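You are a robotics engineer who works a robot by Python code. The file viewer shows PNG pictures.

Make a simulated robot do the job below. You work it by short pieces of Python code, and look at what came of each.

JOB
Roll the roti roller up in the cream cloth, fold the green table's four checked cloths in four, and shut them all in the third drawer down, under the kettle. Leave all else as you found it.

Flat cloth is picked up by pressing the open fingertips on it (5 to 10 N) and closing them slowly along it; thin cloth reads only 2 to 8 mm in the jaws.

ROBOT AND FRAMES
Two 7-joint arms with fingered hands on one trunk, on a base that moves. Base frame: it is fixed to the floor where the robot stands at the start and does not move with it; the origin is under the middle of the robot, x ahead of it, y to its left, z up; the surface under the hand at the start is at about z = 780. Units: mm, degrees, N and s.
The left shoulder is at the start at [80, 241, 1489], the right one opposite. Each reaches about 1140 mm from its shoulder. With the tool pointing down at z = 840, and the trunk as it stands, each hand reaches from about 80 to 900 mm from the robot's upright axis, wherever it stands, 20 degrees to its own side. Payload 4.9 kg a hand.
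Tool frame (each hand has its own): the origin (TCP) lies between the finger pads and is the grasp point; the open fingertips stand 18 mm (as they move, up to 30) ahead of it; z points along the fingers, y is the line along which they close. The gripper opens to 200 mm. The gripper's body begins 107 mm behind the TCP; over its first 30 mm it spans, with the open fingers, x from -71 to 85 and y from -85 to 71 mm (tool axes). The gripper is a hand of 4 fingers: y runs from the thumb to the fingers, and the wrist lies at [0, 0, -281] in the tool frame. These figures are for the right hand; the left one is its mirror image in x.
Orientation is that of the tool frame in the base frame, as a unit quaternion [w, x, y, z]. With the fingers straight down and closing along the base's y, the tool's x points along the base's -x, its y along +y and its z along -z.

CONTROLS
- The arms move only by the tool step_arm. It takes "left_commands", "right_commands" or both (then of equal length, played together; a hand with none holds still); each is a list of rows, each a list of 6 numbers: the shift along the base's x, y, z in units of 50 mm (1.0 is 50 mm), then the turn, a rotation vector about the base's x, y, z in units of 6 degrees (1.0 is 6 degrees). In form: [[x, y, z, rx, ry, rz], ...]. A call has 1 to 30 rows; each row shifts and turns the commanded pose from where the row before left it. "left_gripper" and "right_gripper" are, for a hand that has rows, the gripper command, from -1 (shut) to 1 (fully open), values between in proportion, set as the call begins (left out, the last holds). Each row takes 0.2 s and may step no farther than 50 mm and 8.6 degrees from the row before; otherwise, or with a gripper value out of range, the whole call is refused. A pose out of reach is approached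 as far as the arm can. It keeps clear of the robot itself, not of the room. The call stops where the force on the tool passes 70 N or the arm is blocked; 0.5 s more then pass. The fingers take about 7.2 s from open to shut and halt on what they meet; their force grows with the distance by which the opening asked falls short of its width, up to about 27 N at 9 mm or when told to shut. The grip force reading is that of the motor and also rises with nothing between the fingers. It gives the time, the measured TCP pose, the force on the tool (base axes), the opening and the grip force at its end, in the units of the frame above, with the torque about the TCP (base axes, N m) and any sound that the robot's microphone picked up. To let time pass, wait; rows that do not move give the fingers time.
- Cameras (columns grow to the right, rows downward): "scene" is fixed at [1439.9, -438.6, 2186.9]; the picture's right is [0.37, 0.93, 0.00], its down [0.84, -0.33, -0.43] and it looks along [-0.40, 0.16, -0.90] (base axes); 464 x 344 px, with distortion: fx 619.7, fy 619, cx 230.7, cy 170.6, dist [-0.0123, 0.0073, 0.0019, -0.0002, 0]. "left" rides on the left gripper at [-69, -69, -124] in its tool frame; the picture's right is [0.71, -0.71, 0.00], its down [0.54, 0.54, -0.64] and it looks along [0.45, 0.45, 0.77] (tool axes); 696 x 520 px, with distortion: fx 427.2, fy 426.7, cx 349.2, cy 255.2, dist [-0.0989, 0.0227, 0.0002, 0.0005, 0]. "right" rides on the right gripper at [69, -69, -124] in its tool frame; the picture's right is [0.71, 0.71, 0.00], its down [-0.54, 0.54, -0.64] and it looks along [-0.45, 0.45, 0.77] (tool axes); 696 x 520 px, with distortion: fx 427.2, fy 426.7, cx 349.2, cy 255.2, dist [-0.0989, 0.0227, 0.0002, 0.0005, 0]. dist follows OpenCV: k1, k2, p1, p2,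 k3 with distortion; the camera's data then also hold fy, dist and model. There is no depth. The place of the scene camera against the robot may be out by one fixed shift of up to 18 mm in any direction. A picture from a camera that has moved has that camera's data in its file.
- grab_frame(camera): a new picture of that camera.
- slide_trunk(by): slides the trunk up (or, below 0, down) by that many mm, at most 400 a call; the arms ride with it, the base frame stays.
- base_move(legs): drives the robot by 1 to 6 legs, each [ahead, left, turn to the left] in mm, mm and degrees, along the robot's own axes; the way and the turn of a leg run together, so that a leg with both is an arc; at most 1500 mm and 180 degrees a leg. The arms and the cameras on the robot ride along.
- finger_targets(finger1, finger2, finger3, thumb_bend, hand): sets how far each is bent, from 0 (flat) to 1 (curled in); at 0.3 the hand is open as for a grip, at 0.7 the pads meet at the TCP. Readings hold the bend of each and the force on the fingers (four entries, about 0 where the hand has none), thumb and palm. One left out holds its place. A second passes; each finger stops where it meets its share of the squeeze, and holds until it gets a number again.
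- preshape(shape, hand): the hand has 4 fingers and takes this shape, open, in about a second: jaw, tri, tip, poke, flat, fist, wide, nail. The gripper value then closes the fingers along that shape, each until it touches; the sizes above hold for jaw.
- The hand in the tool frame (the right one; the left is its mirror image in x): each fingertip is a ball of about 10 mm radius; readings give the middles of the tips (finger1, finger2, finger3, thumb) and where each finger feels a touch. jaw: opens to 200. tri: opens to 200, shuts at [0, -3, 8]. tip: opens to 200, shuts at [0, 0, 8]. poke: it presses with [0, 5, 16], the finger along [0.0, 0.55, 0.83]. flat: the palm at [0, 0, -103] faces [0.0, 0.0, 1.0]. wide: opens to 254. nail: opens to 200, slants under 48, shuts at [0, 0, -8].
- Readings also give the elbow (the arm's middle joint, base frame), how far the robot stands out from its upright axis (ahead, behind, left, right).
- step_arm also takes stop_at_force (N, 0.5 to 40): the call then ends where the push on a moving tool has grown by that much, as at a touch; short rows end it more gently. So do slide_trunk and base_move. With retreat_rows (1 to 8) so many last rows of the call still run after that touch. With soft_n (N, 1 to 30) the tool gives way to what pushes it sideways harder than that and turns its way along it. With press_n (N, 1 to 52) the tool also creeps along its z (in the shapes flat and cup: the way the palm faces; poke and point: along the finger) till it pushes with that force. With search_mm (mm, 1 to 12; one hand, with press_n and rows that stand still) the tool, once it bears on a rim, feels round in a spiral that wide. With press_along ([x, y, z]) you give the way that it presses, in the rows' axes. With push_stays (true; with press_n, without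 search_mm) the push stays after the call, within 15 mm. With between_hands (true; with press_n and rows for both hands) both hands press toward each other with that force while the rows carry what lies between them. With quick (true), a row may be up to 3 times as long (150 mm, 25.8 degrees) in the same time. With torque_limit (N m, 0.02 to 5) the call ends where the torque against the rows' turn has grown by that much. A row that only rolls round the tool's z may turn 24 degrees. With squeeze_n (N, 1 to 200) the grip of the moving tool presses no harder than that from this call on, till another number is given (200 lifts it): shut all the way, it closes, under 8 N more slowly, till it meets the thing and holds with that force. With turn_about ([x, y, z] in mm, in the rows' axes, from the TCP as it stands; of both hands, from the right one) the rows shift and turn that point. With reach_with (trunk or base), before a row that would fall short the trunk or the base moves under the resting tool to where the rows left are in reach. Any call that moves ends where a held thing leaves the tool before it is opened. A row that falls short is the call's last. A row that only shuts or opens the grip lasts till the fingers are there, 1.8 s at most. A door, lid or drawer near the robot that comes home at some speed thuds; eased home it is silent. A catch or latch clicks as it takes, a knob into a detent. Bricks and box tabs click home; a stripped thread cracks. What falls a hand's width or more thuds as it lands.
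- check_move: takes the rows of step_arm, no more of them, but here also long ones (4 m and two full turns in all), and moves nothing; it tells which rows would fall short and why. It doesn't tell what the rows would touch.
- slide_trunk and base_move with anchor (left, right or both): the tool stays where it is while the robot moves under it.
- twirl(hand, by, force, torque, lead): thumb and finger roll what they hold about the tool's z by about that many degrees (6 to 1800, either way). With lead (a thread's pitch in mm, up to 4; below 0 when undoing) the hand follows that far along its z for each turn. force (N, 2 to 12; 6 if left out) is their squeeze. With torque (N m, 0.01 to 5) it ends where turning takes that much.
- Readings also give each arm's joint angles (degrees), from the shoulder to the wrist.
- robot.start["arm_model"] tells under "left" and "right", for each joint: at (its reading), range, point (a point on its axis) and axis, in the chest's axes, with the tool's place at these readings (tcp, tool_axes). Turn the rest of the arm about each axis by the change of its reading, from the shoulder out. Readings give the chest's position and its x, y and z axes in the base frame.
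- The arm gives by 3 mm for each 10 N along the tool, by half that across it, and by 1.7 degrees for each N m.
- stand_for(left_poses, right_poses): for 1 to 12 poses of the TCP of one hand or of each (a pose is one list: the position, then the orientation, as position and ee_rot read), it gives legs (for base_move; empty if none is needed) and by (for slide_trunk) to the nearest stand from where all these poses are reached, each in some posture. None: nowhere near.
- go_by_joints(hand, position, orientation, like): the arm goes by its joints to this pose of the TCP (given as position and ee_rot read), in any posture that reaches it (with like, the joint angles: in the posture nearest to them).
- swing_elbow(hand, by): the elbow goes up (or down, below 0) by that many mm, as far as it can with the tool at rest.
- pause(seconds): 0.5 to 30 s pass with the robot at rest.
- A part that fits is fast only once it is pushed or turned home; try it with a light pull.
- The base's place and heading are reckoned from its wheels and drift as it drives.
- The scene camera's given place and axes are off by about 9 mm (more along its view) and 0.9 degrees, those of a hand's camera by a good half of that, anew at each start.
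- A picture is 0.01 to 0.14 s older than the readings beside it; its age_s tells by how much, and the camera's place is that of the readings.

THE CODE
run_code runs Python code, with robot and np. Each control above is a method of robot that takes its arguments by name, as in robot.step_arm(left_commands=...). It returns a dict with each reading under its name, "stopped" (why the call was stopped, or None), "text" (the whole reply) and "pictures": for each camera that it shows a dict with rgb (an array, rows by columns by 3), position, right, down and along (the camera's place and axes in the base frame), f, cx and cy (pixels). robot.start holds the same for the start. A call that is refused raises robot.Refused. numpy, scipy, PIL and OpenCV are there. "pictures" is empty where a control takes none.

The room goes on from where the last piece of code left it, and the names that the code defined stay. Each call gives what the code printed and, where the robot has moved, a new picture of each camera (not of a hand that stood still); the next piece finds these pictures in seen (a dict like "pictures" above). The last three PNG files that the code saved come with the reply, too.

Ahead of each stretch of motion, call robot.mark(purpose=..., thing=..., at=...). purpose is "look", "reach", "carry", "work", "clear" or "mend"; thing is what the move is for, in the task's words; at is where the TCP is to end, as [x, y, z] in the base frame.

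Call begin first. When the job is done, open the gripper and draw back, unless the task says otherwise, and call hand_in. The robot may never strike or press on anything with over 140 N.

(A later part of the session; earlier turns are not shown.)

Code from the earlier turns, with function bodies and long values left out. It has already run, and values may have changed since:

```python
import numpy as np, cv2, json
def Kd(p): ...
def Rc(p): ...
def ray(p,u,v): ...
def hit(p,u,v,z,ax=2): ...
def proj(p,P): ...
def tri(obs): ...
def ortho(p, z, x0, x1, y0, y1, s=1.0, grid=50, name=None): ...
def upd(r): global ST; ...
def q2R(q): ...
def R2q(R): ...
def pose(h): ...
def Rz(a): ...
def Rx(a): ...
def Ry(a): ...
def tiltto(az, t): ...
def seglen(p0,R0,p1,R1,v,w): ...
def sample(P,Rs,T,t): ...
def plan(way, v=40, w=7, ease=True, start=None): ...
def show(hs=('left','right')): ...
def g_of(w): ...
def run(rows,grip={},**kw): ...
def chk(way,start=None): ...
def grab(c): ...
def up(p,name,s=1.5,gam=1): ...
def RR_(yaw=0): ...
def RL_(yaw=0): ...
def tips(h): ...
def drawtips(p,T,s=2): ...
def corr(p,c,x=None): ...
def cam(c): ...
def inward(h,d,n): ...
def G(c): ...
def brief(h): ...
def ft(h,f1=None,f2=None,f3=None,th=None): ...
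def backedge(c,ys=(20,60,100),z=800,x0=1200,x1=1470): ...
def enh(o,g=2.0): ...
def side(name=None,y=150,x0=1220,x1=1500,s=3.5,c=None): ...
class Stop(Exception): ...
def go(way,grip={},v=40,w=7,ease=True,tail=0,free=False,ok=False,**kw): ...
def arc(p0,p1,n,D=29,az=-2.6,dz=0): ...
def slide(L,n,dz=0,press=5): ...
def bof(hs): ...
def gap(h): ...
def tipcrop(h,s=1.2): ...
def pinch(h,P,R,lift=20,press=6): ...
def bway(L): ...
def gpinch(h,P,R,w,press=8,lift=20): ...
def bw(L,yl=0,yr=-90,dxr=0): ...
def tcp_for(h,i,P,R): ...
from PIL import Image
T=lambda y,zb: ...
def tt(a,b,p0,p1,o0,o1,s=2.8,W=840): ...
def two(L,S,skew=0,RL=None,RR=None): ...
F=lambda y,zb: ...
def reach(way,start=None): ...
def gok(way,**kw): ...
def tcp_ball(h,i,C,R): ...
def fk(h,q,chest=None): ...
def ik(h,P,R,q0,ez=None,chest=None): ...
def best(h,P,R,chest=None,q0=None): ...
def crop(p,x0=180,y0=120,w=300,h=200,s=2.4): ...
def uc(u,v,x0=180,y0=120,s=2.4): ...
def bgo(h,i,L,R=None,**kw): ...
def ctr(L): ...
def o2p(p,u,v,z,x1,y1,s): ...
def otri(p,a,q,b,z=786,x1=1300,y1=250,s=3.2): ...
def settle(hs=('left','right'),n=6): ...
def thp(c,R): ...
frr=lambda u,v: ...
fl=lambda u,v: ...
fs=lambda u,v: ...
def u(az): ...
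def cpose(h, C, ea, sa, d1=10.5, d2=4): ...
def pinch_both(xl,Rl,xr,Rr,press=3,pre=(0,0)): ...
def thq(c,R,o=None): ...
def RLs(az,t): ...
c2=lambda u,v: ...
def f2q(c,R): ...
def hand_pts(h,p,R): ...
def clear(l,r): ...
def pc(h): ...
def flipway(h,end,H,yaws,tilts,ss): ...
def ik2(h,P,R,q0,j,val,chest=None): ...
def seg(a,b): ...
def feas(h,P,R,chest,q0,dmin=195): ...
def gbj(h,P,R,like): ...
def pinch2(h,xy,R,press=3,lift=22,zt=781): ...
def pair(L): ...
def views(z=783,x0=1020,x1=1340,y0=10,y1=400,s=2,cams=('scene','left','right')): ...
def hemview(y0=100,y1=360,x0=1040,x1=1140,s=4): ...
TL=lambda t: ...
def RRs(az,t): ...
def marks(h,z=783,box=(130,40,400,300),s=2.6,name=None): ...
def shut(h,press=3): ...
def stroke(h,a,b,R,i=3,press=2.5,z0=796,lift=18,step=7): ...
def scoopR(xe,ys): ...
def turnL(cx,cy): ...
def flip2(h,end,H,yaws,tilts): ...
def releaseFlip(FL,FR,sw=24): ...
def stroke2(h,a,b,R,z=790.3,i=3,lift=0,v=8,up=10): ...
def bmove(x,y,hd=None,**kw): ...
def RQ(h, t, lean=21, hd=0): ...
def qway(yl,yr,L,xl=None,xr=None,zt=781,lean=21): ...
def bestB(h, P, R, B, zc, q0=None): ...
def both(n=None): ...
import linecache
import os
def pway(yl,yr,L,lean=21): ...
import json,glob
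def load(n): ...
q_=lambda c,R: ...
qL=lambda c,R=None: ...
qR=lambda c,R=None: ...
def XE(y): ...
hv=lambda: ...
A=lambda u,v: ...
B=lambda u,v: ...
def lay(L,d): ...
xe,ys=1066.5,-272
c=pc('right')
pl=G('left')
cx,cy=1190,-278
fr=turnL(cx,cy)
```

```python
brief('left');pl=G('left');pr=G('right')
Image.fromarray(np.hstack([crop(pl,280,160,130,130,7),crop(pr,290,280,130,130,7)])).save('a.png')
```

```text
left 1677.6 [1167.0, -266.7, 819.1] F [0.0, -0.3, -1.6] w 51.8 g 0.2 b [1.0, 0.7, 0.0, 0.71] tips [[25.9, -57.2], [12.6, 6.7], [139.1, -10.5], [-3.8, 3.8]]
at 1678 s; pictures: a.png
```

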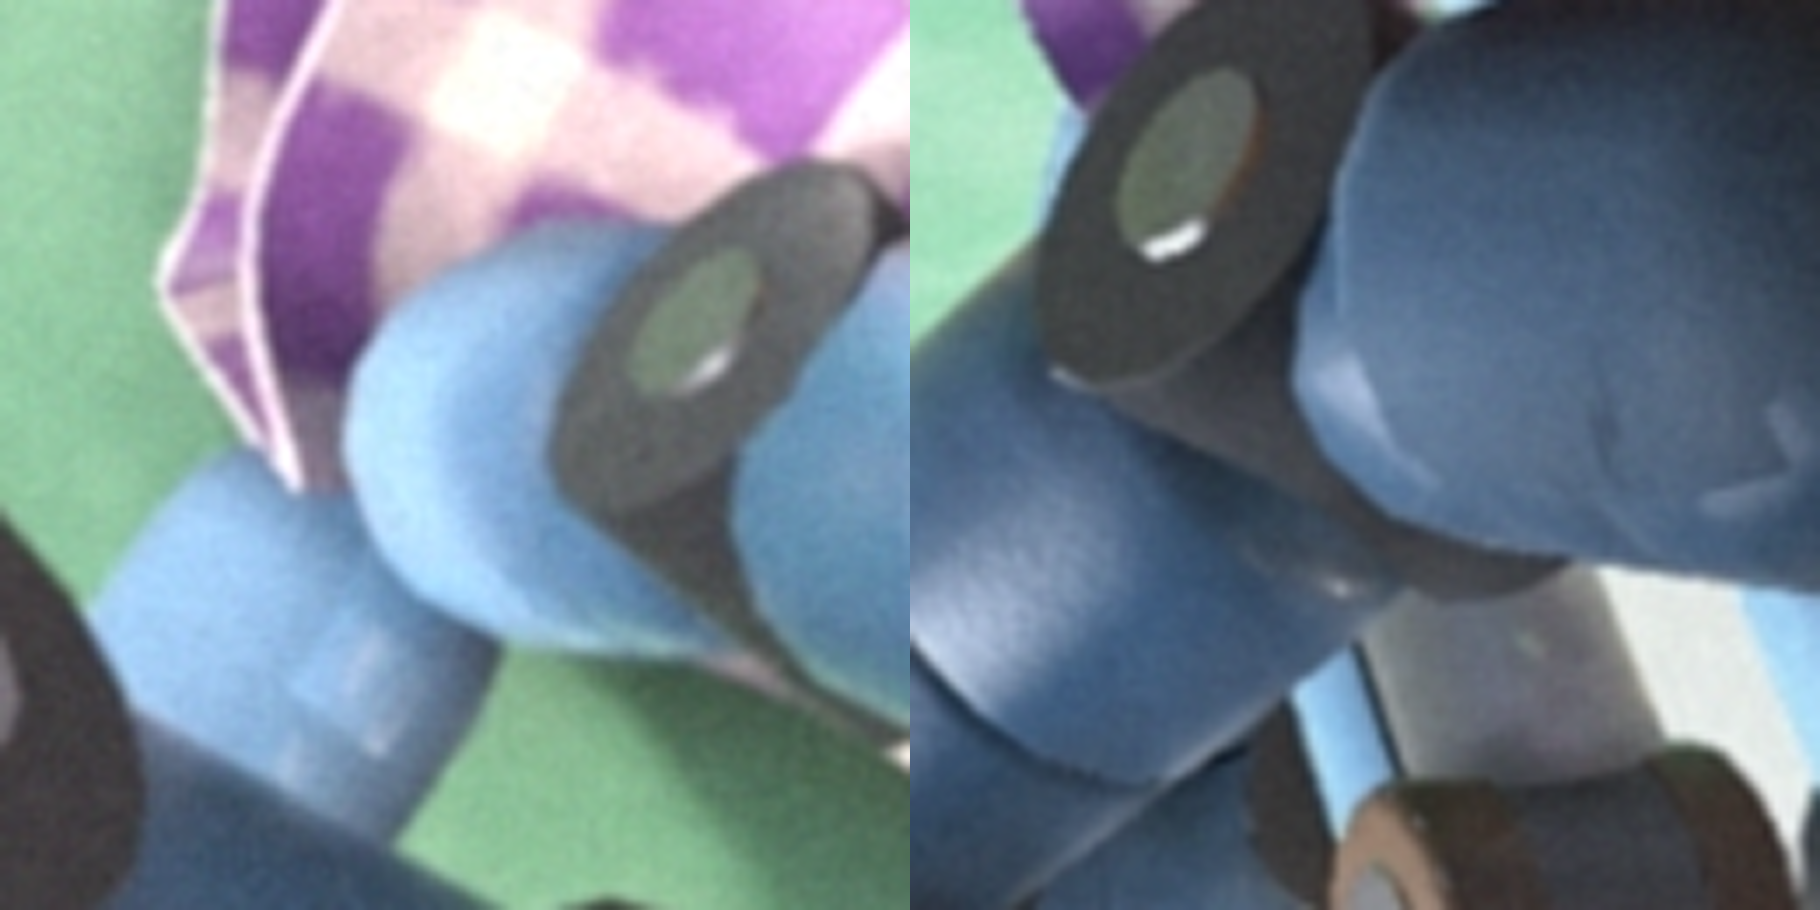

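```python
robot.mark(purpose='mend',thing='purple checked cloth',at=[1163,-269,802])
p0,R0=pose('left')
gok({'left':[(np.array([1167,-269.5,806.]),R0)]},v=8)
ft('left',None,.68,None,.66);fr=[crop(G('left'),200,110)]
gok({'left':[(np.array([1163,-268.5,801.8]),R0)]},v=5);brief('left');fr.append(crop(G('left'),200,110));print(clear(pose('left'),pose('right')))
ft('left',None,.77,None,.77);print(gap('left'))
gok({'left':[(pose('left')[0]+[5,2,16],None)]},v=8);brief('left');print(gap('left'),gap('right'),pc('left'),pc('right'));fr.append(crop(G('left'),200,110))
Image.fromarray(np.hstack(fr)).resize((1800,400)).save('o.png')
```

```text
left 1679.7 [1167.4, -269.4, 806.0] F [-1.7, -1.3, -0.9] w 54.7 g 0.1 b [1.0, 0.68, 0.0, 0.67] tips [[25.9, -57.2], [14.2, 9.1], [139.1, -10.5], [-16.2, 6.4]] 
left 1680.6 [1163.0, -268.8, 801.7] F [-0.4, -0.3, -0.2] w 56.2 g 0.3 b [1.0, 0.68, 0.0, 0.67] tips [[25.9, -57.2], [14.2, 9.1], [139.1, -10.5], [-18.2, 6.7]] 
(41, (np.int64(2), np.int64(1)))
left 1681.4 [1163.2, -268.9, 801.7] F [-0.1, -0.6, -1.0] w 53.3 g 0.1 b [1.0, 0.7, 0.0, 0.7] tips [[25.9, -57.2], [11.9, 7.1], [139.1, -10.5], [-7.2, 6.3]] 
19.126160095534075
left 1682.5 [1168.2, -267.1, 818.1] F [-1.8, -1.4, -1.9] w 53.3 g 0.1 b [1.0, 0.7, 0.0, 0.7] tips [[25.9, -57.2], [12.1, 7.2], [139.1, -10.5], [-7.2, 6.3]] 
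19.330287116336375 18.159570479501987 [1169.4 -267.8  811.1] [1090.  -251.9  804.5]
at 1683 s; pictures: scene, o.png
```

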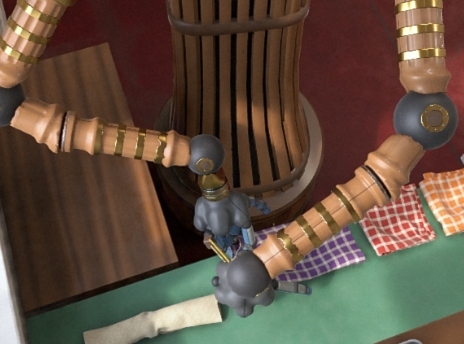

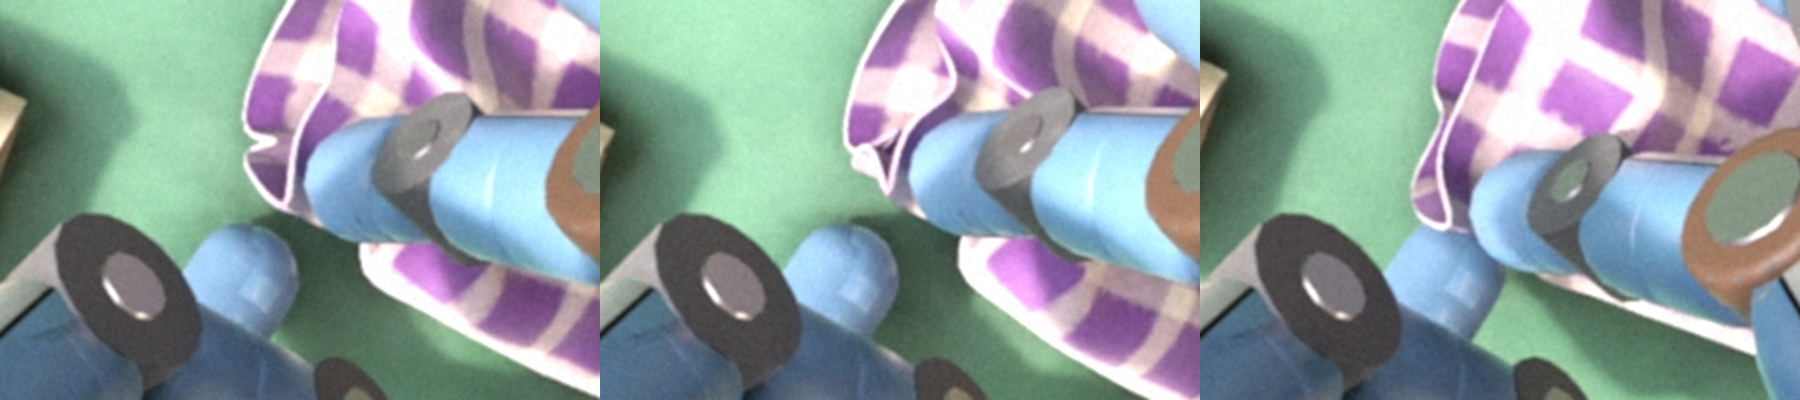

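```python
FR=flip2('right',(1072,-16,802),876,(-50,-5,15),((8,32),(0,32),(-5,32)))
FL=flip2('left',(1176,-8,803),882,(-68,-12,12),((165,9),(180,12),(188,9)))
print([clear(a,b)[0] for a,b in zip(FL,FR)])
robot.mark(purpose='work',thing='purple checked cloth',at=[float(v) for v in FR[-1][0].round()])
if reach({'left':FL,'right':FR}):
    gok({'left':FL[:9],'right':FR[:9]},v=18,w=6);print(gap('left'),gap('right'),pc('left'),pc('right'));brief('left');brief('right')
    P=views(x0=1020,x1=1260,y0=-220,y1=80,s=3,cams=('scene',))
```

```text
[46, 48, 45, 40, 40, 42, 44, 47, 49, 51]
19.330287116336375 18.616390627616298 [1175.7  -16.3  812.2] [1073.1  -24.6  811.7]
left 1687.5 [1177.2, -13.8, 818.7] F [-2.6, -0.6, -1.0] w 53.3 g 0.0 b [1.0, 0.69, 0.0, 0.7] tips [[25.9, -57.2], [12.1, 7.2], [139.1, -10.5], [-7.2, 6.3]] 
right 1687.5 [1069.9, -29.2, 817.9] F [1.7, 0.4, -0.9] w 125.6 g 0.1 b [0.03, 0.68, 1.0, 0.72] tips [[140.5, -10.1], [14.1, 8.0], [25.5, -56.4], [-4.3, 5.6]]
at 1688 s; pictures: scene, right, left, s.png
```

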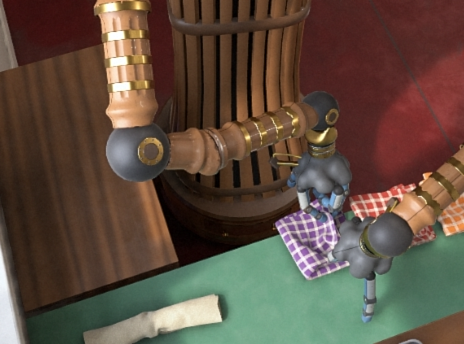

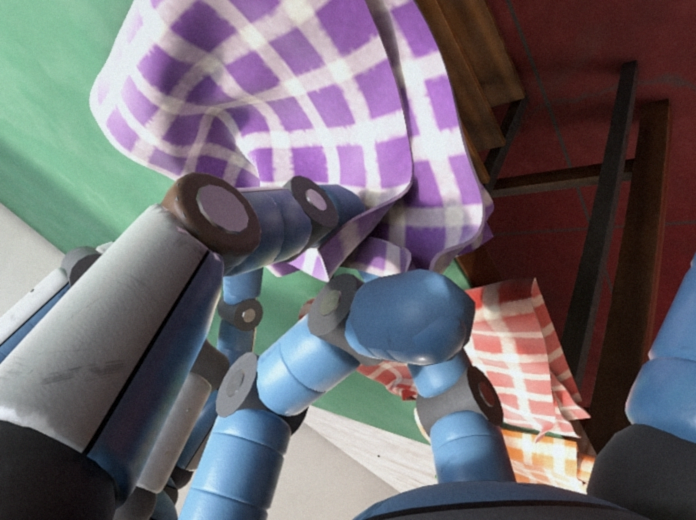

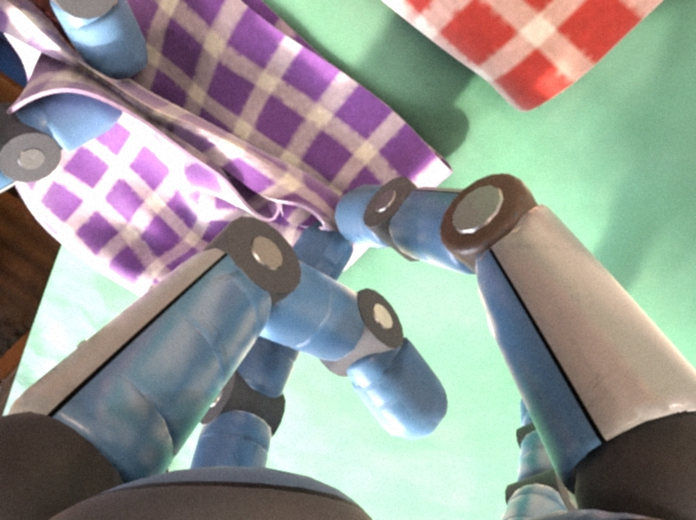

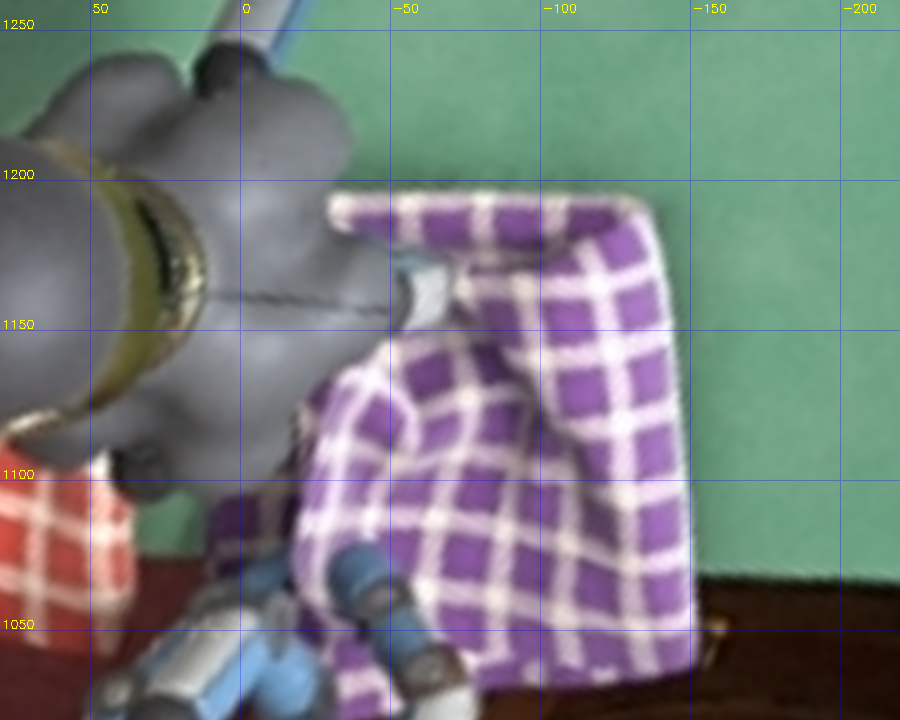

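```python
pl=G('left');pr=G('right')
Image.fromarray(np.hstack([ortho(pl,788,1010,1230,-170,60,3.8,25),ortho(pr,788,1010,1230,-170,60,3.8,25)])).save('o.png');print(tips('left').round(),tips('right').round())
```

```text
[[1212.  -15.  871.]
 [1174.  -26.  812.]
 [1315.  -32.  806.]
 [1177.   -7.  812.]] [[ 947.  -58.  755.]
 [1073.  -15.  810.]
 [1019.  -33.  853.]
 [1073.  -34.  814.]]
at 1688 s; pictures: o.png
```

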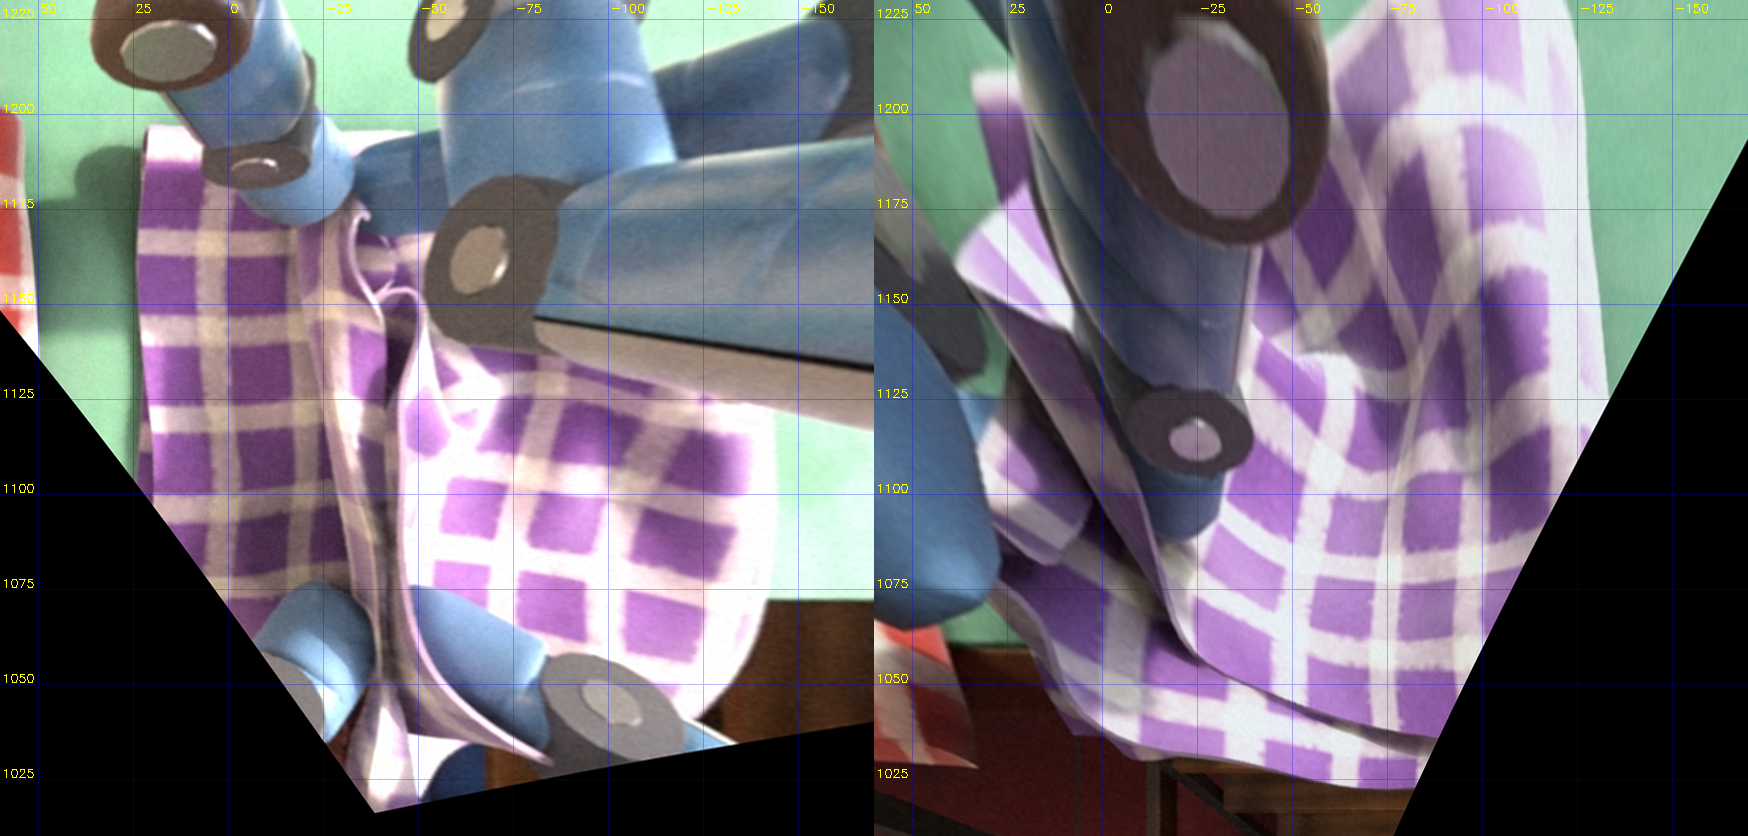

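```python
FR=flip2('right',(1086,-13,802),876,(-50,-5,15),((8,32),(0,32),(-5,32)))
FL=flip2('left',(1192,-6,803),882,(-68,-12,12),((165,9),(180,12),(188,9)))
gok({'left':[(pose('left')[0]+[15,3,2],None)],'right':[(pose('right')[0]+[13,3,2],None)]},v=8)
releaseFlip(FL,FR)
robot.mark(purpose='clear',thing='purple checked cloth',at=[1160,10,900])
gok({'right':[((1060,-180,890),tiltto(0,12)*RR_(0))],'left':[((1160,10,900),RL_(0))]},v=24)
P=views(z=786,x0=1010,x1=1250,y0=-190,y1=80,s=3,cams=('left','right'))
```

```text
left 1689.9 [1193.4, -2.1, 809.4] F [-4.9, -0.7, -1.0] w 53.3 g 0.1 b [1.0, 0.69, 0.0, 0.7] tips [[25.9, -57.2], [12.1, 7.2], [139.1, -10.5], [-7.2, 6.3]] 
right 1689.9 [1084.0, -17.2, 807.7] F [4.5, -0.2, -0.2] w 125.6 g 0.1 b [0.03, 0.68, 1.0, 0.72] tips [[140.5, -10.1], [14.1, 8.0], [25.5, -56.4], [-4.3, 5.6]] 
right 1691.1 [1082.8, -16.8, 807.7] F [0.6, -0.7, -0.3] w 126.4 g 0.2 b [0.03, 0.61, 1.0, 0.68] tips [[140.5, -10.1], [31.8, 7.7], [25.5, -56.4], [-11.8, 5.7]] 
left 1692.4 [1194.3, -1.7, 809.2] F [-1.9, -1.2, -0.8] w 59.4 g 0.0 b [1.0, 0.68, 0.0, 0.61] tips [[25.9, -57.2], [14.9, 7.7], [139.1, -10.5], [-30.1, 6.4]]
at 1698 s; pictures: scene, right, left, s.png, l.png, r.png
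```

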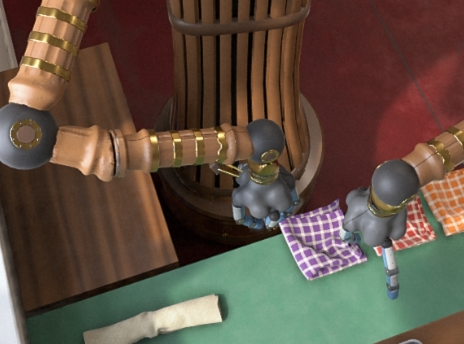

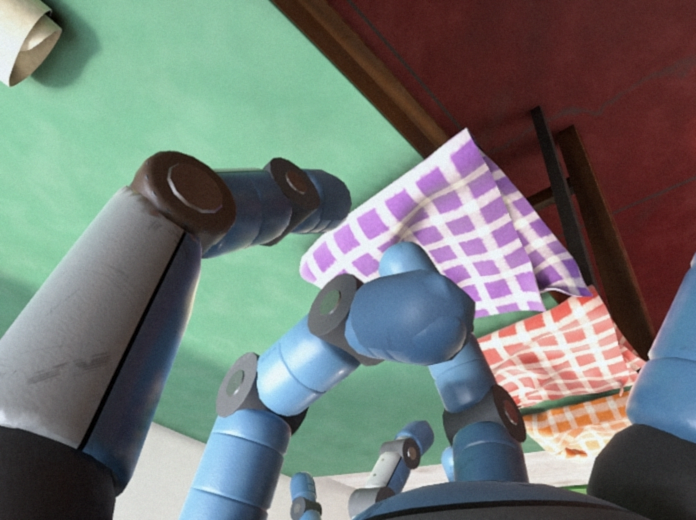

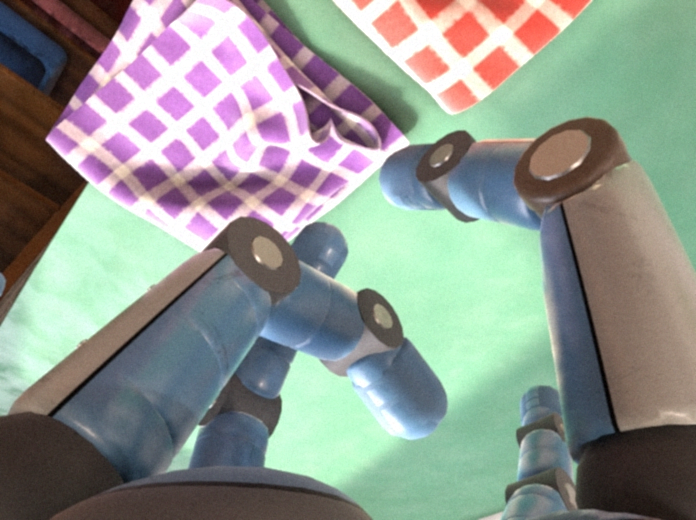

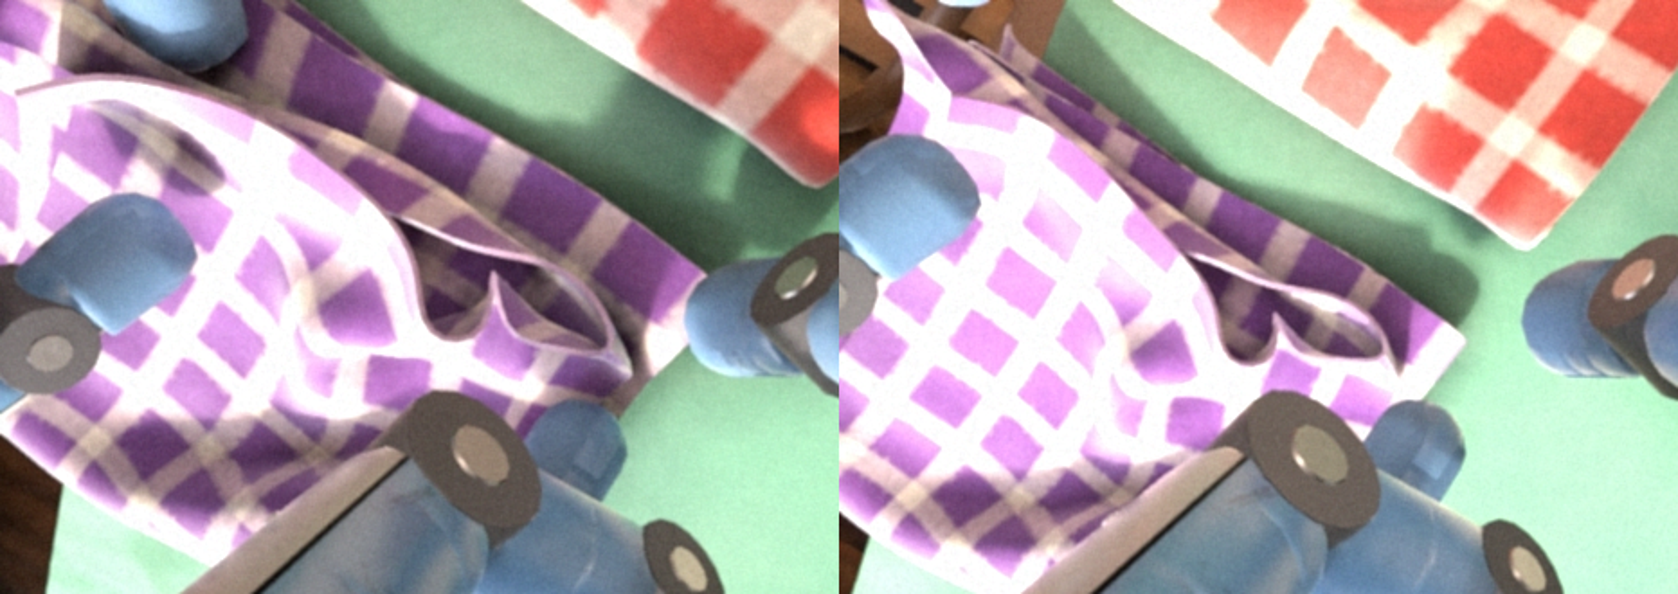

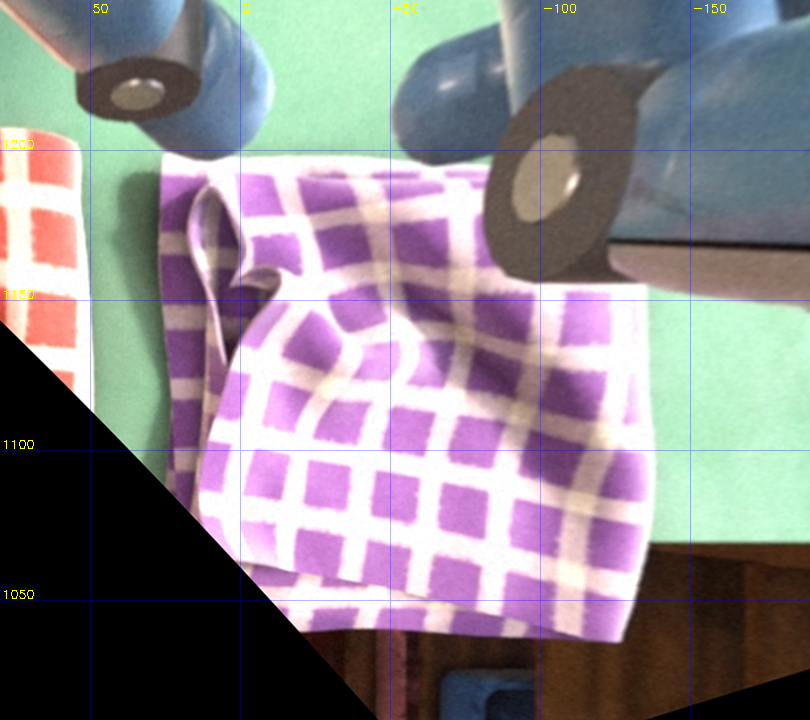

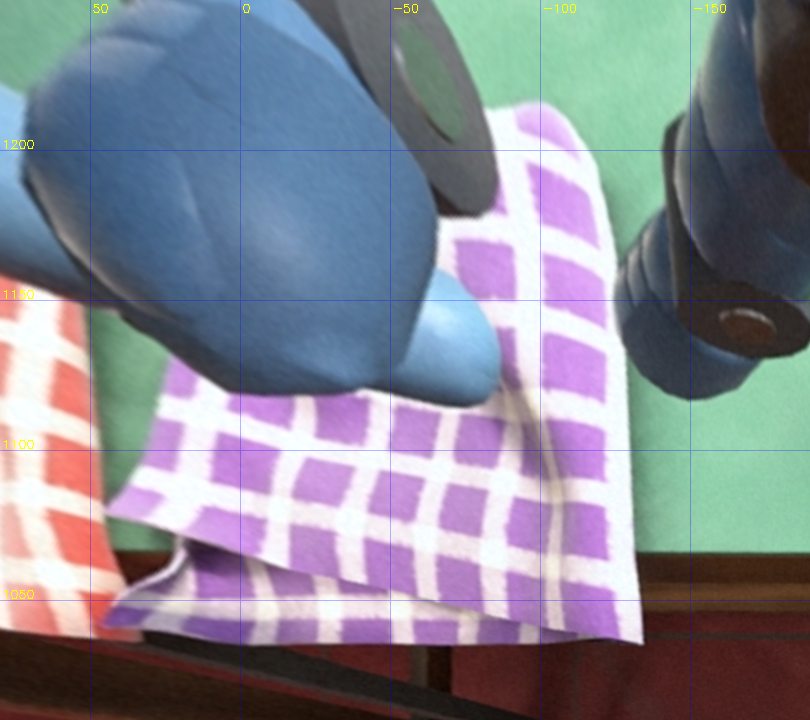

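```python
robot.mark(purpose='work',thing='purple checked cloth',at=[1085,-45,817])
RS2=tiltto(262,20)*RL_(8)
stroke2('left',(1104,-4),(1083,-4),RS2,z=794.8,lift=60,up=28)
P=views(z=788,x0=1010,x1=1230,y0=-160,y1=60,s=3.6,cams=('left','right'))
```

```text
F [-1.7, -0.2, -1.2] [-0.5, 0.4, -1.8] [1084.    -4.5  794.7]
at 1704 s; pictures: scene, left, l.png, r.png
```

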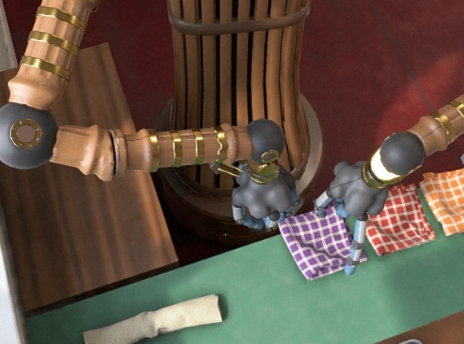

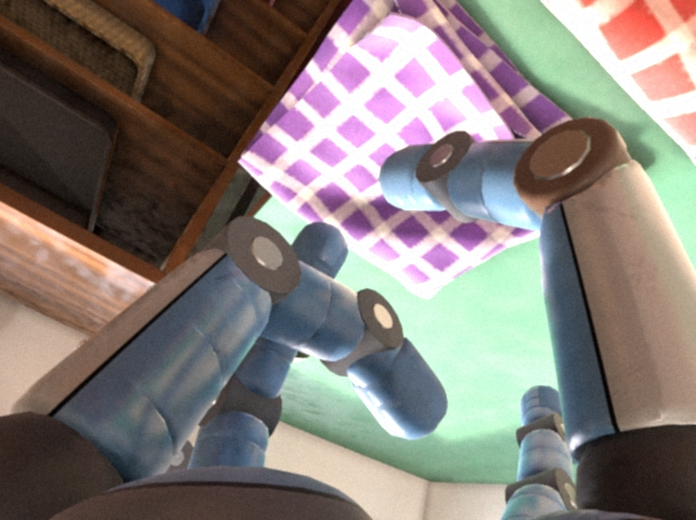

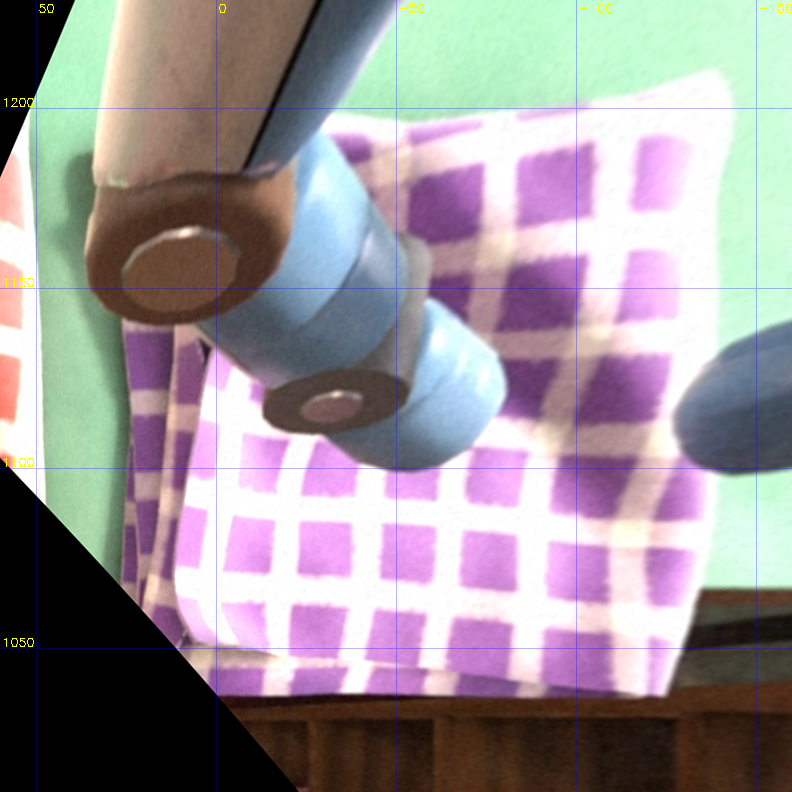

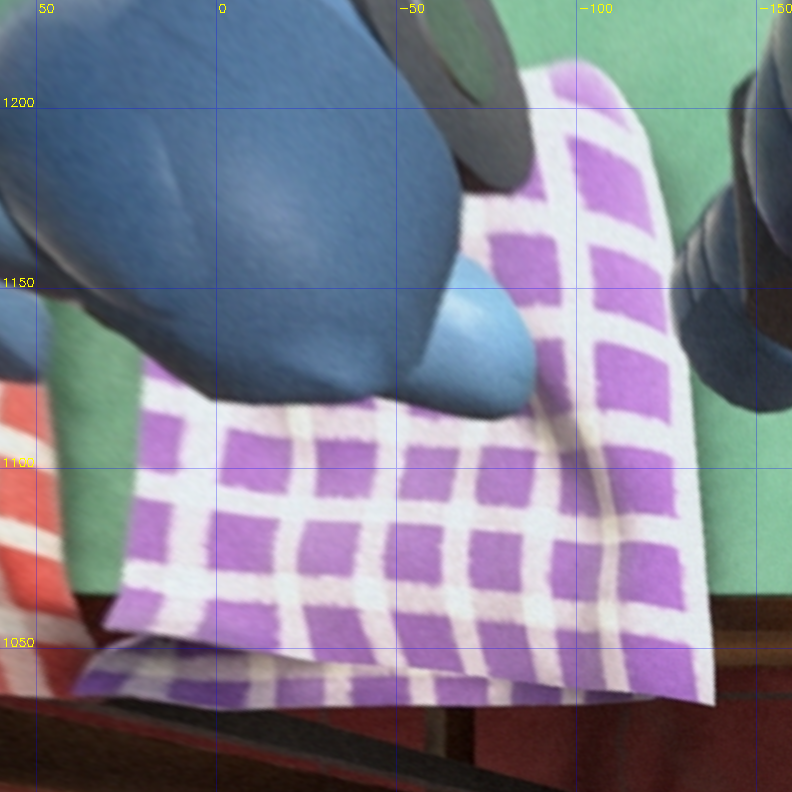

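```python
L=[]
for f in sorted(glob.glob('pics/*t.json'),key=lambda s:int(os.path.basename(s).split('_')[0])):
    j=json.load(open(f))
    if 'along' not in j: continue
    al=np.array(j['along']);r_=np.array(j['right']);d=np.array(j['down'])
    # most backward, highest ray of the picture
    rays=[al+a*r_*.85+b*d*.62 for a in(-1,0,1) for b in(-1,0,1)];rays=[x/np.linalg.norm(x) for x in rays]
    sc=max(-x[0]+min(0,x[2]+.1)*1.0 for x in rays)
    if sc>.45:
        key=tuple((np.array(j['position'])/60).round())+tuple((al*4).round())
        if key not in [l[3] for l in L]: L.append((os.path.basename(f)[:-5],np.round(j['position']),al.round(2),key,round(sc,2)))
for l in L: print(l[0],l[1],l[2],l[4])
```

```text
000_left [ 737.   47. 1064.] [-0.5  0.5 -0.8] 0.81
008_left [ 602.  405. 1343.] [-0.8  0.5 -0.4] 0.99
112_left [1340.  421.  885.] [-0.  -1.  -0.1] 0.67
187_left [1241.  421.  886.] [-0.  -1.  -0.1] 0.67
644_left [1347.   56.  924.] [-0.  -0.7 -0.8] 0.45
670_left [1288.   28.  920.] [-0.  -0.7 -0.7] 0.52
743_left [1213.   47. 1123.] [-0.1  0.6 -0.8] 0.49
1031_left [1230.  271.  972.] [-0.5 -0.9 -0.1] 0.96
1390_left [1159.  388.  982.] [-0.4  0.5 -0.8] 0.78
1395_left [1155.  509.  912.] [-0.6  0.1 -0.8] 0.74
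1401_left [1155.  449. 1038.] [-0.5  0.5 -0.8] 0.81
at 1704 s; pictures: none, as the robot has not moved
```

```python
Image.fromarray(load('008_left')['rgb']).resize((1392,1040)).save('a.png')
Image.fromarray(np.vstack([np.hstack([load('000_left')['rgb'],load('1031_left')['rgb']]),np.hstack([load('112_left')['rgb'],load('1401_left')['rgb']])])).save('b.png')
Image.fromarray(load('000_scene')['rgb']).resize((1392,1032)).save('c.png')
```

```text
at 1704 s; pictures: a.png, b.png, c.png
```

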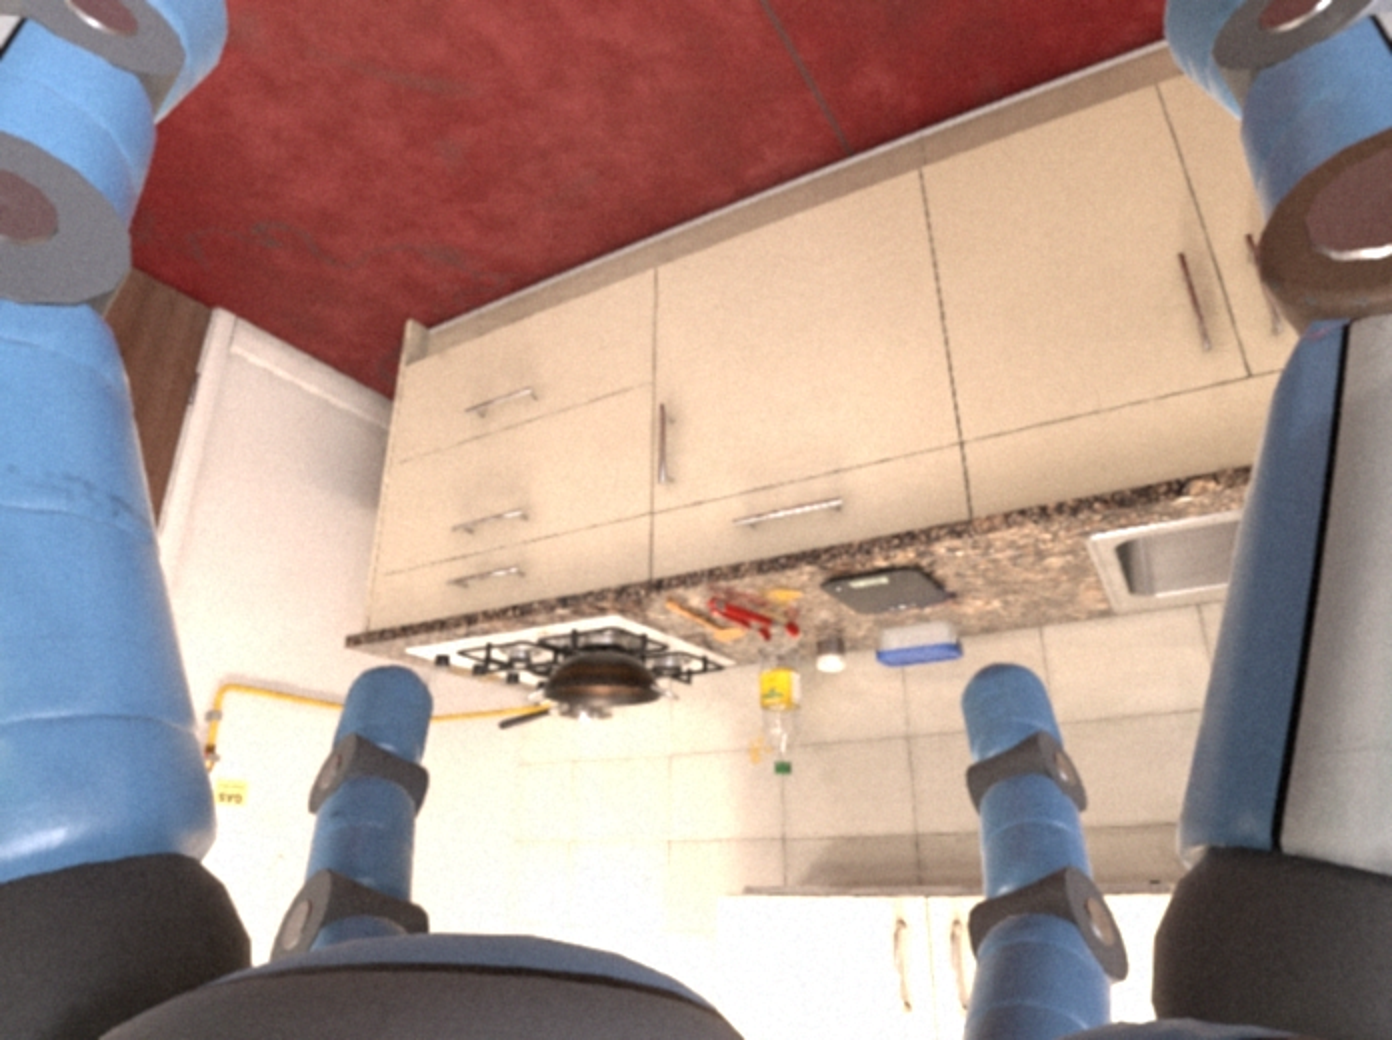

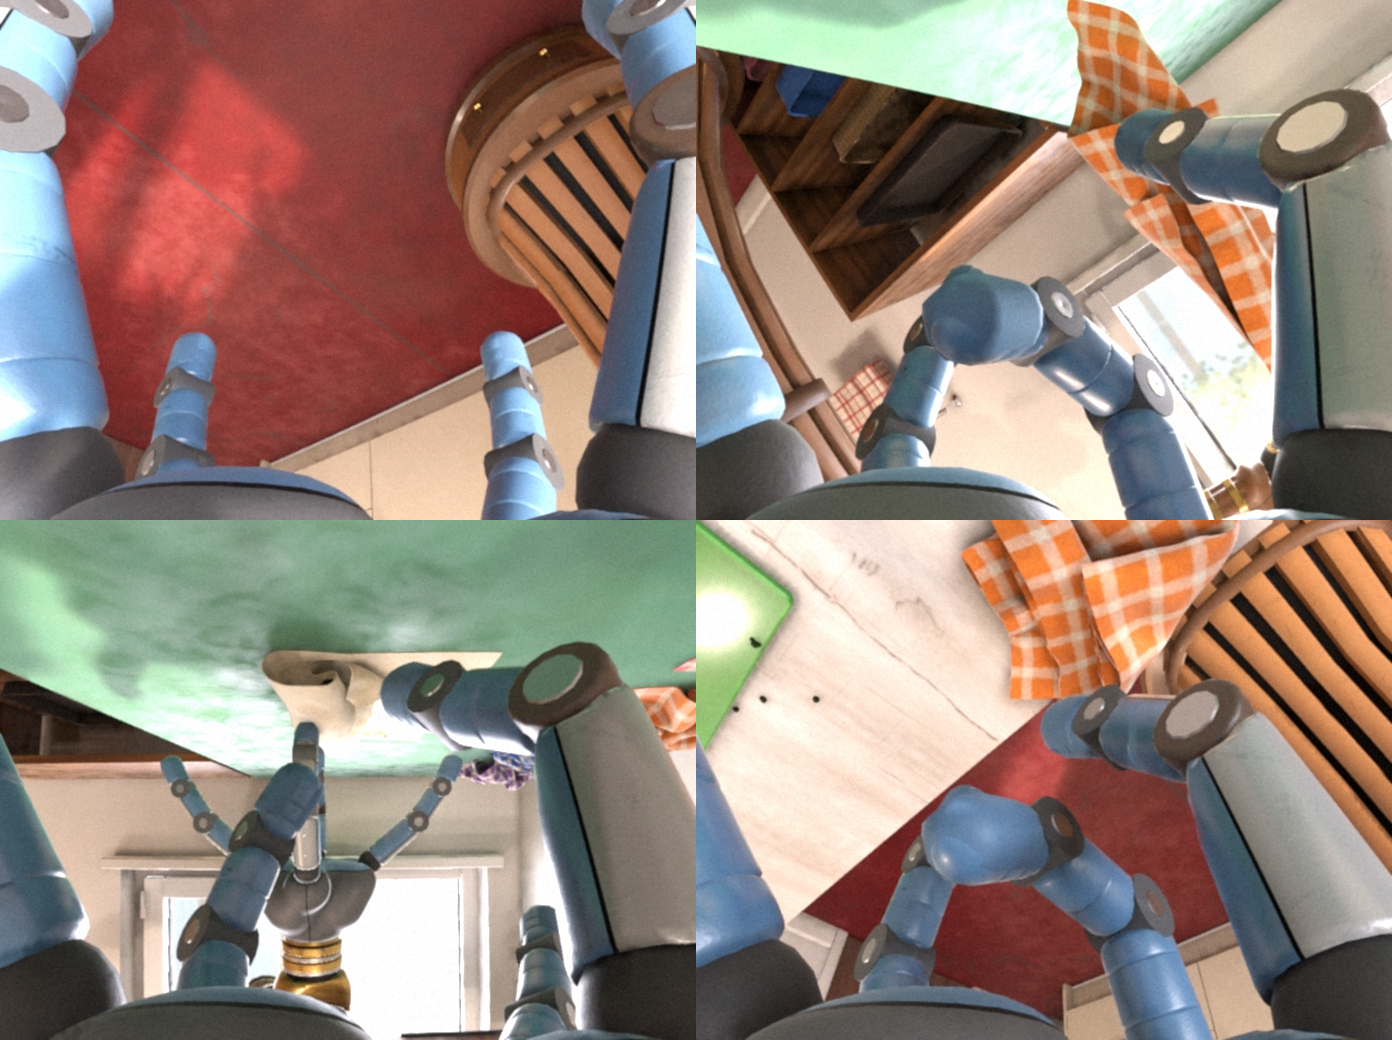

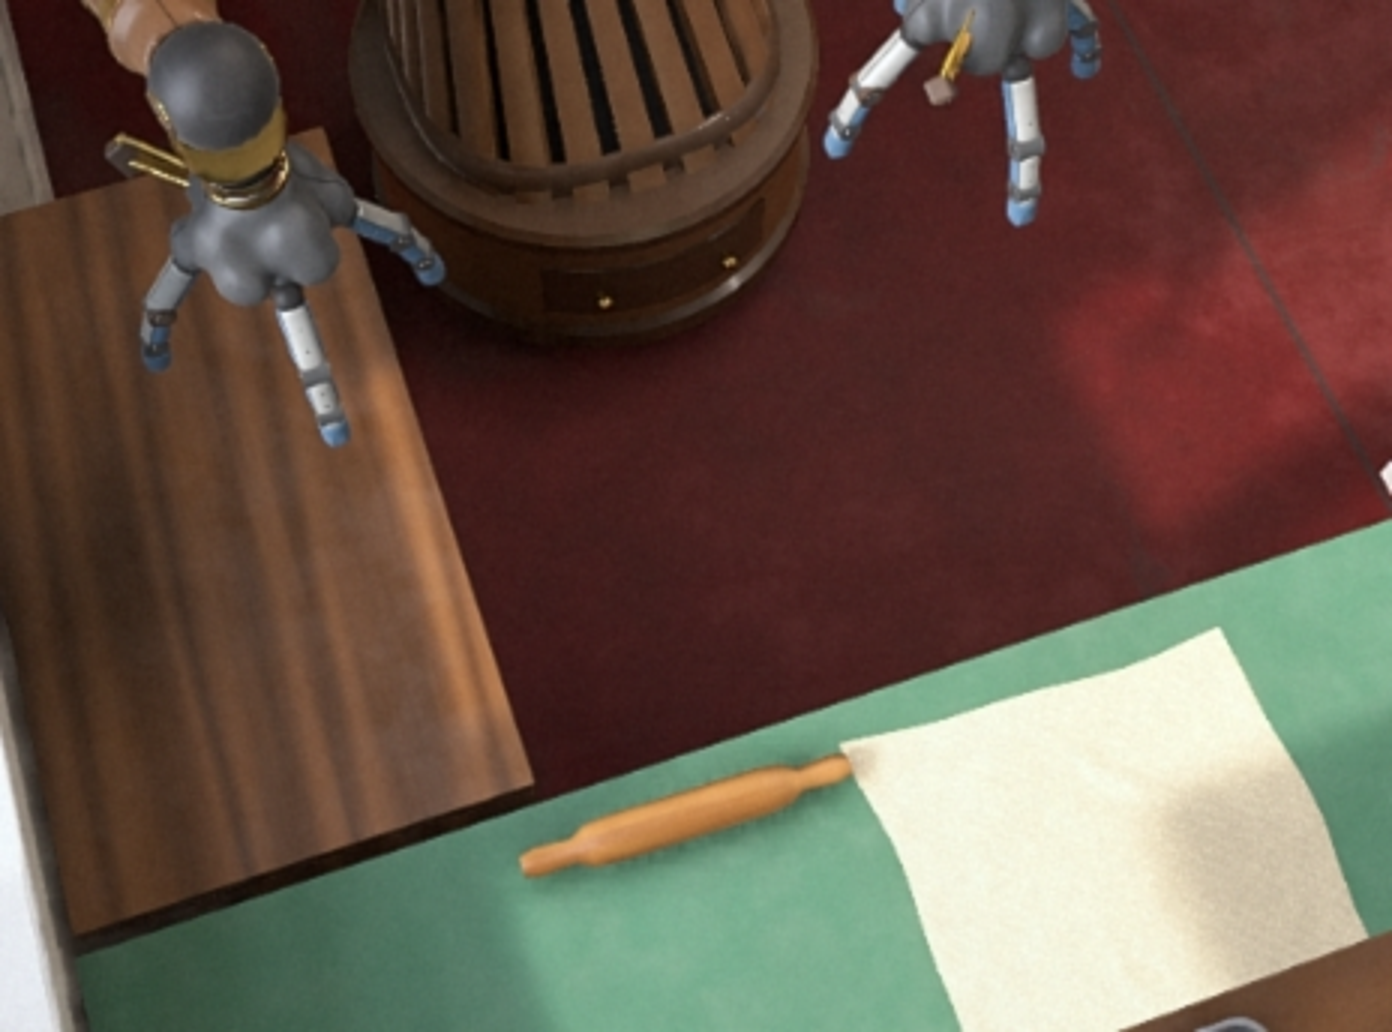

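```python
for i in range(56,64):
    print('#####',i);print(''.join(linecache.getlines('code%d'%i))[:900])
qa=load('2237_right');qb=load(sorted([os.path.basename(f)[:-5] for f in glob.glob('pics/223*_left.json')])[-1]);print(qb['position'])
ps=G('scene')
Image.fromarray(np.vstack([ortho(qb,800,1100,1280,-720,-280,2.6,50),ortho(ps,800,1100,1280,-720,-280,2.6,50)])).save('a.png')
```

```text
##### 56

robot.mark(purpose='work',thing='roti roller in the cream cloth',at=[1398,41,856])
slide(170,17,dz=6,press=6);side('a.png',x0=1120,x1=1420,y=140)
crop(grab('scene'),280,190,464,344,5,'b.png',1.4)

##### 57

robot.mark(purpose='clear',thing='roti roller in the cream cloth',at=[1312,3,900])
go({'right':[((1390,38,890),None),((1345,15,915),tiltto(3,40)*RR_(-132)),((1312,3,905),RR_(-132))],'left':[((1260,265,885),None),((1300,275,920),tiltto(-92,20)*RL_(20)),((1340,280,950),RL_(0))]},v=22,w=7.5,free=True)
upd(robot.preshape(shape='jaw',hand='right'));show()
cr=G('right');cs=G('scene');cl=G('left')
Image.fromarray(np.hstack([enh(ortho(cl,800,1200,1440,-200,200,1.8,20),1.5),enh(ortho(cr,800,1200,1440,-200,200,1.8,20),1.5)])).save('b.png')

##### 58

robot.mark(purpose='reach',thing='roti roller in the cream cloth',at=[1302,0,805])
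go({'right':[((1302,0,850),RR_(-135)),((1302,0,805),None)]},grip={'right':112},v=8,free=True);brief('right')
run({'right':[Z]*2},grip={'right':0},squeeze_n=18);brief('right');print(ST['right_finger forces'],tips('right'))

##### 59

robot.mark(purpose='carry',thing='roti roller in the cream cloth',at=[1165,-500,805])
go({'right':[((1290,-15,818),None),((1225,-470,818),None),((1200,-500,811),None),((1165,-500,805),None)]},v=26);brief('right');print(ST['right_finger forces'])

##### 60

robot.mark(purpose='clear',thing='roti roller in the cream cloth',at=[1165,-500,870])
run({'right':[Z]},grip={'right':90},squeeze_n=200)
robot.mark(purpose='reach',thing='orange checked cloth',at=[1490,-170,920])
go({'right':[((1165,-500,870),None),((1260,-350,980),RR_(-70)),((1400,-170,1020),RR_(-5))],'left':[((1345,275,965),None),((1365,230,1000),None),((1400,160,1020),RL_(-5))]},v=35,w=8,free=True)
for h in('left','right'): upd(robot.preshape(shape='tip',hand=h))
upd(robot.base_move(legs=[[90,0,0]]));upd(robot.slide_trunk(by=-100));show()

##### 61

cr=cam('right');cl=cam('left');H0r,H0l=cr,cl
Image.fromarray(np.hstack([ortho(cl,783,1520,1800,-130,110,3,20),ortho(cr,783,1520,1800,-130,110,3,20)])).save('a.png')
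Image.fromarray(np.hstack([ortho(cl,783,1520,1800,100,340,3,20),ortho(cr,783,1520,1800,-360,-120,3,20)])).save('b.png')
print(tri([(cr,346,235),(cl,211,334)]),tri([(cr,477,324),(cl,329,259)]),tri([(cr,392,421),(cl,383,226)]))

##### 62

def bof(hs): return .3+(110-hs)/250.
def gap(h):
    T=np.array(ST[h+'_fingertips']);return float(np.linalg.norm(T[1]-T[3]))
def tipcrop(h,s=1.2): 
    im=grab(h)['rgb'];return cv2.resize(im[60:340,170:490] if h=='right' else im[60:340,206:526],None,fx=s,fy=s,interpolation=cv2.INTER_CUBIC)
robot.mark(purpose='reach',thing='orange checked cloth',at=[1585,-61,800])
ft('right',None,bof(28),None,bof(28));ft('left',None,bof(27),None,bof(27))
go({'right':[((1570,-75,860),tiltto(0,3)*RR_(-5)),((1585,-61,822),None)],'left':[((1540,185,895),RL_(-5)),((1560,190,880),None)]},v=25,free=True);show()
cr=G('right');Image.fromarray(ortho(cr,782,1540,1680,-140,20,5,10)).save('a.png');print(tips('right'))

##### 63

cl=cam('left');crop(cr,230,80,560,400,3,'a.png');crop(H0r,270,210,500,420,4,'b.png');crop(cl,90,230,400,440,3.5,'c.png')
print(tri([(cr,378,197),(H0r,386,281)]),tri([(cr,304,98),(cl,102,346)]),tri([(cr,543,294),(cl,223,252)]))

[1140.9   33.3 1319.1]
at 1704 s; pictures: a.png
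```

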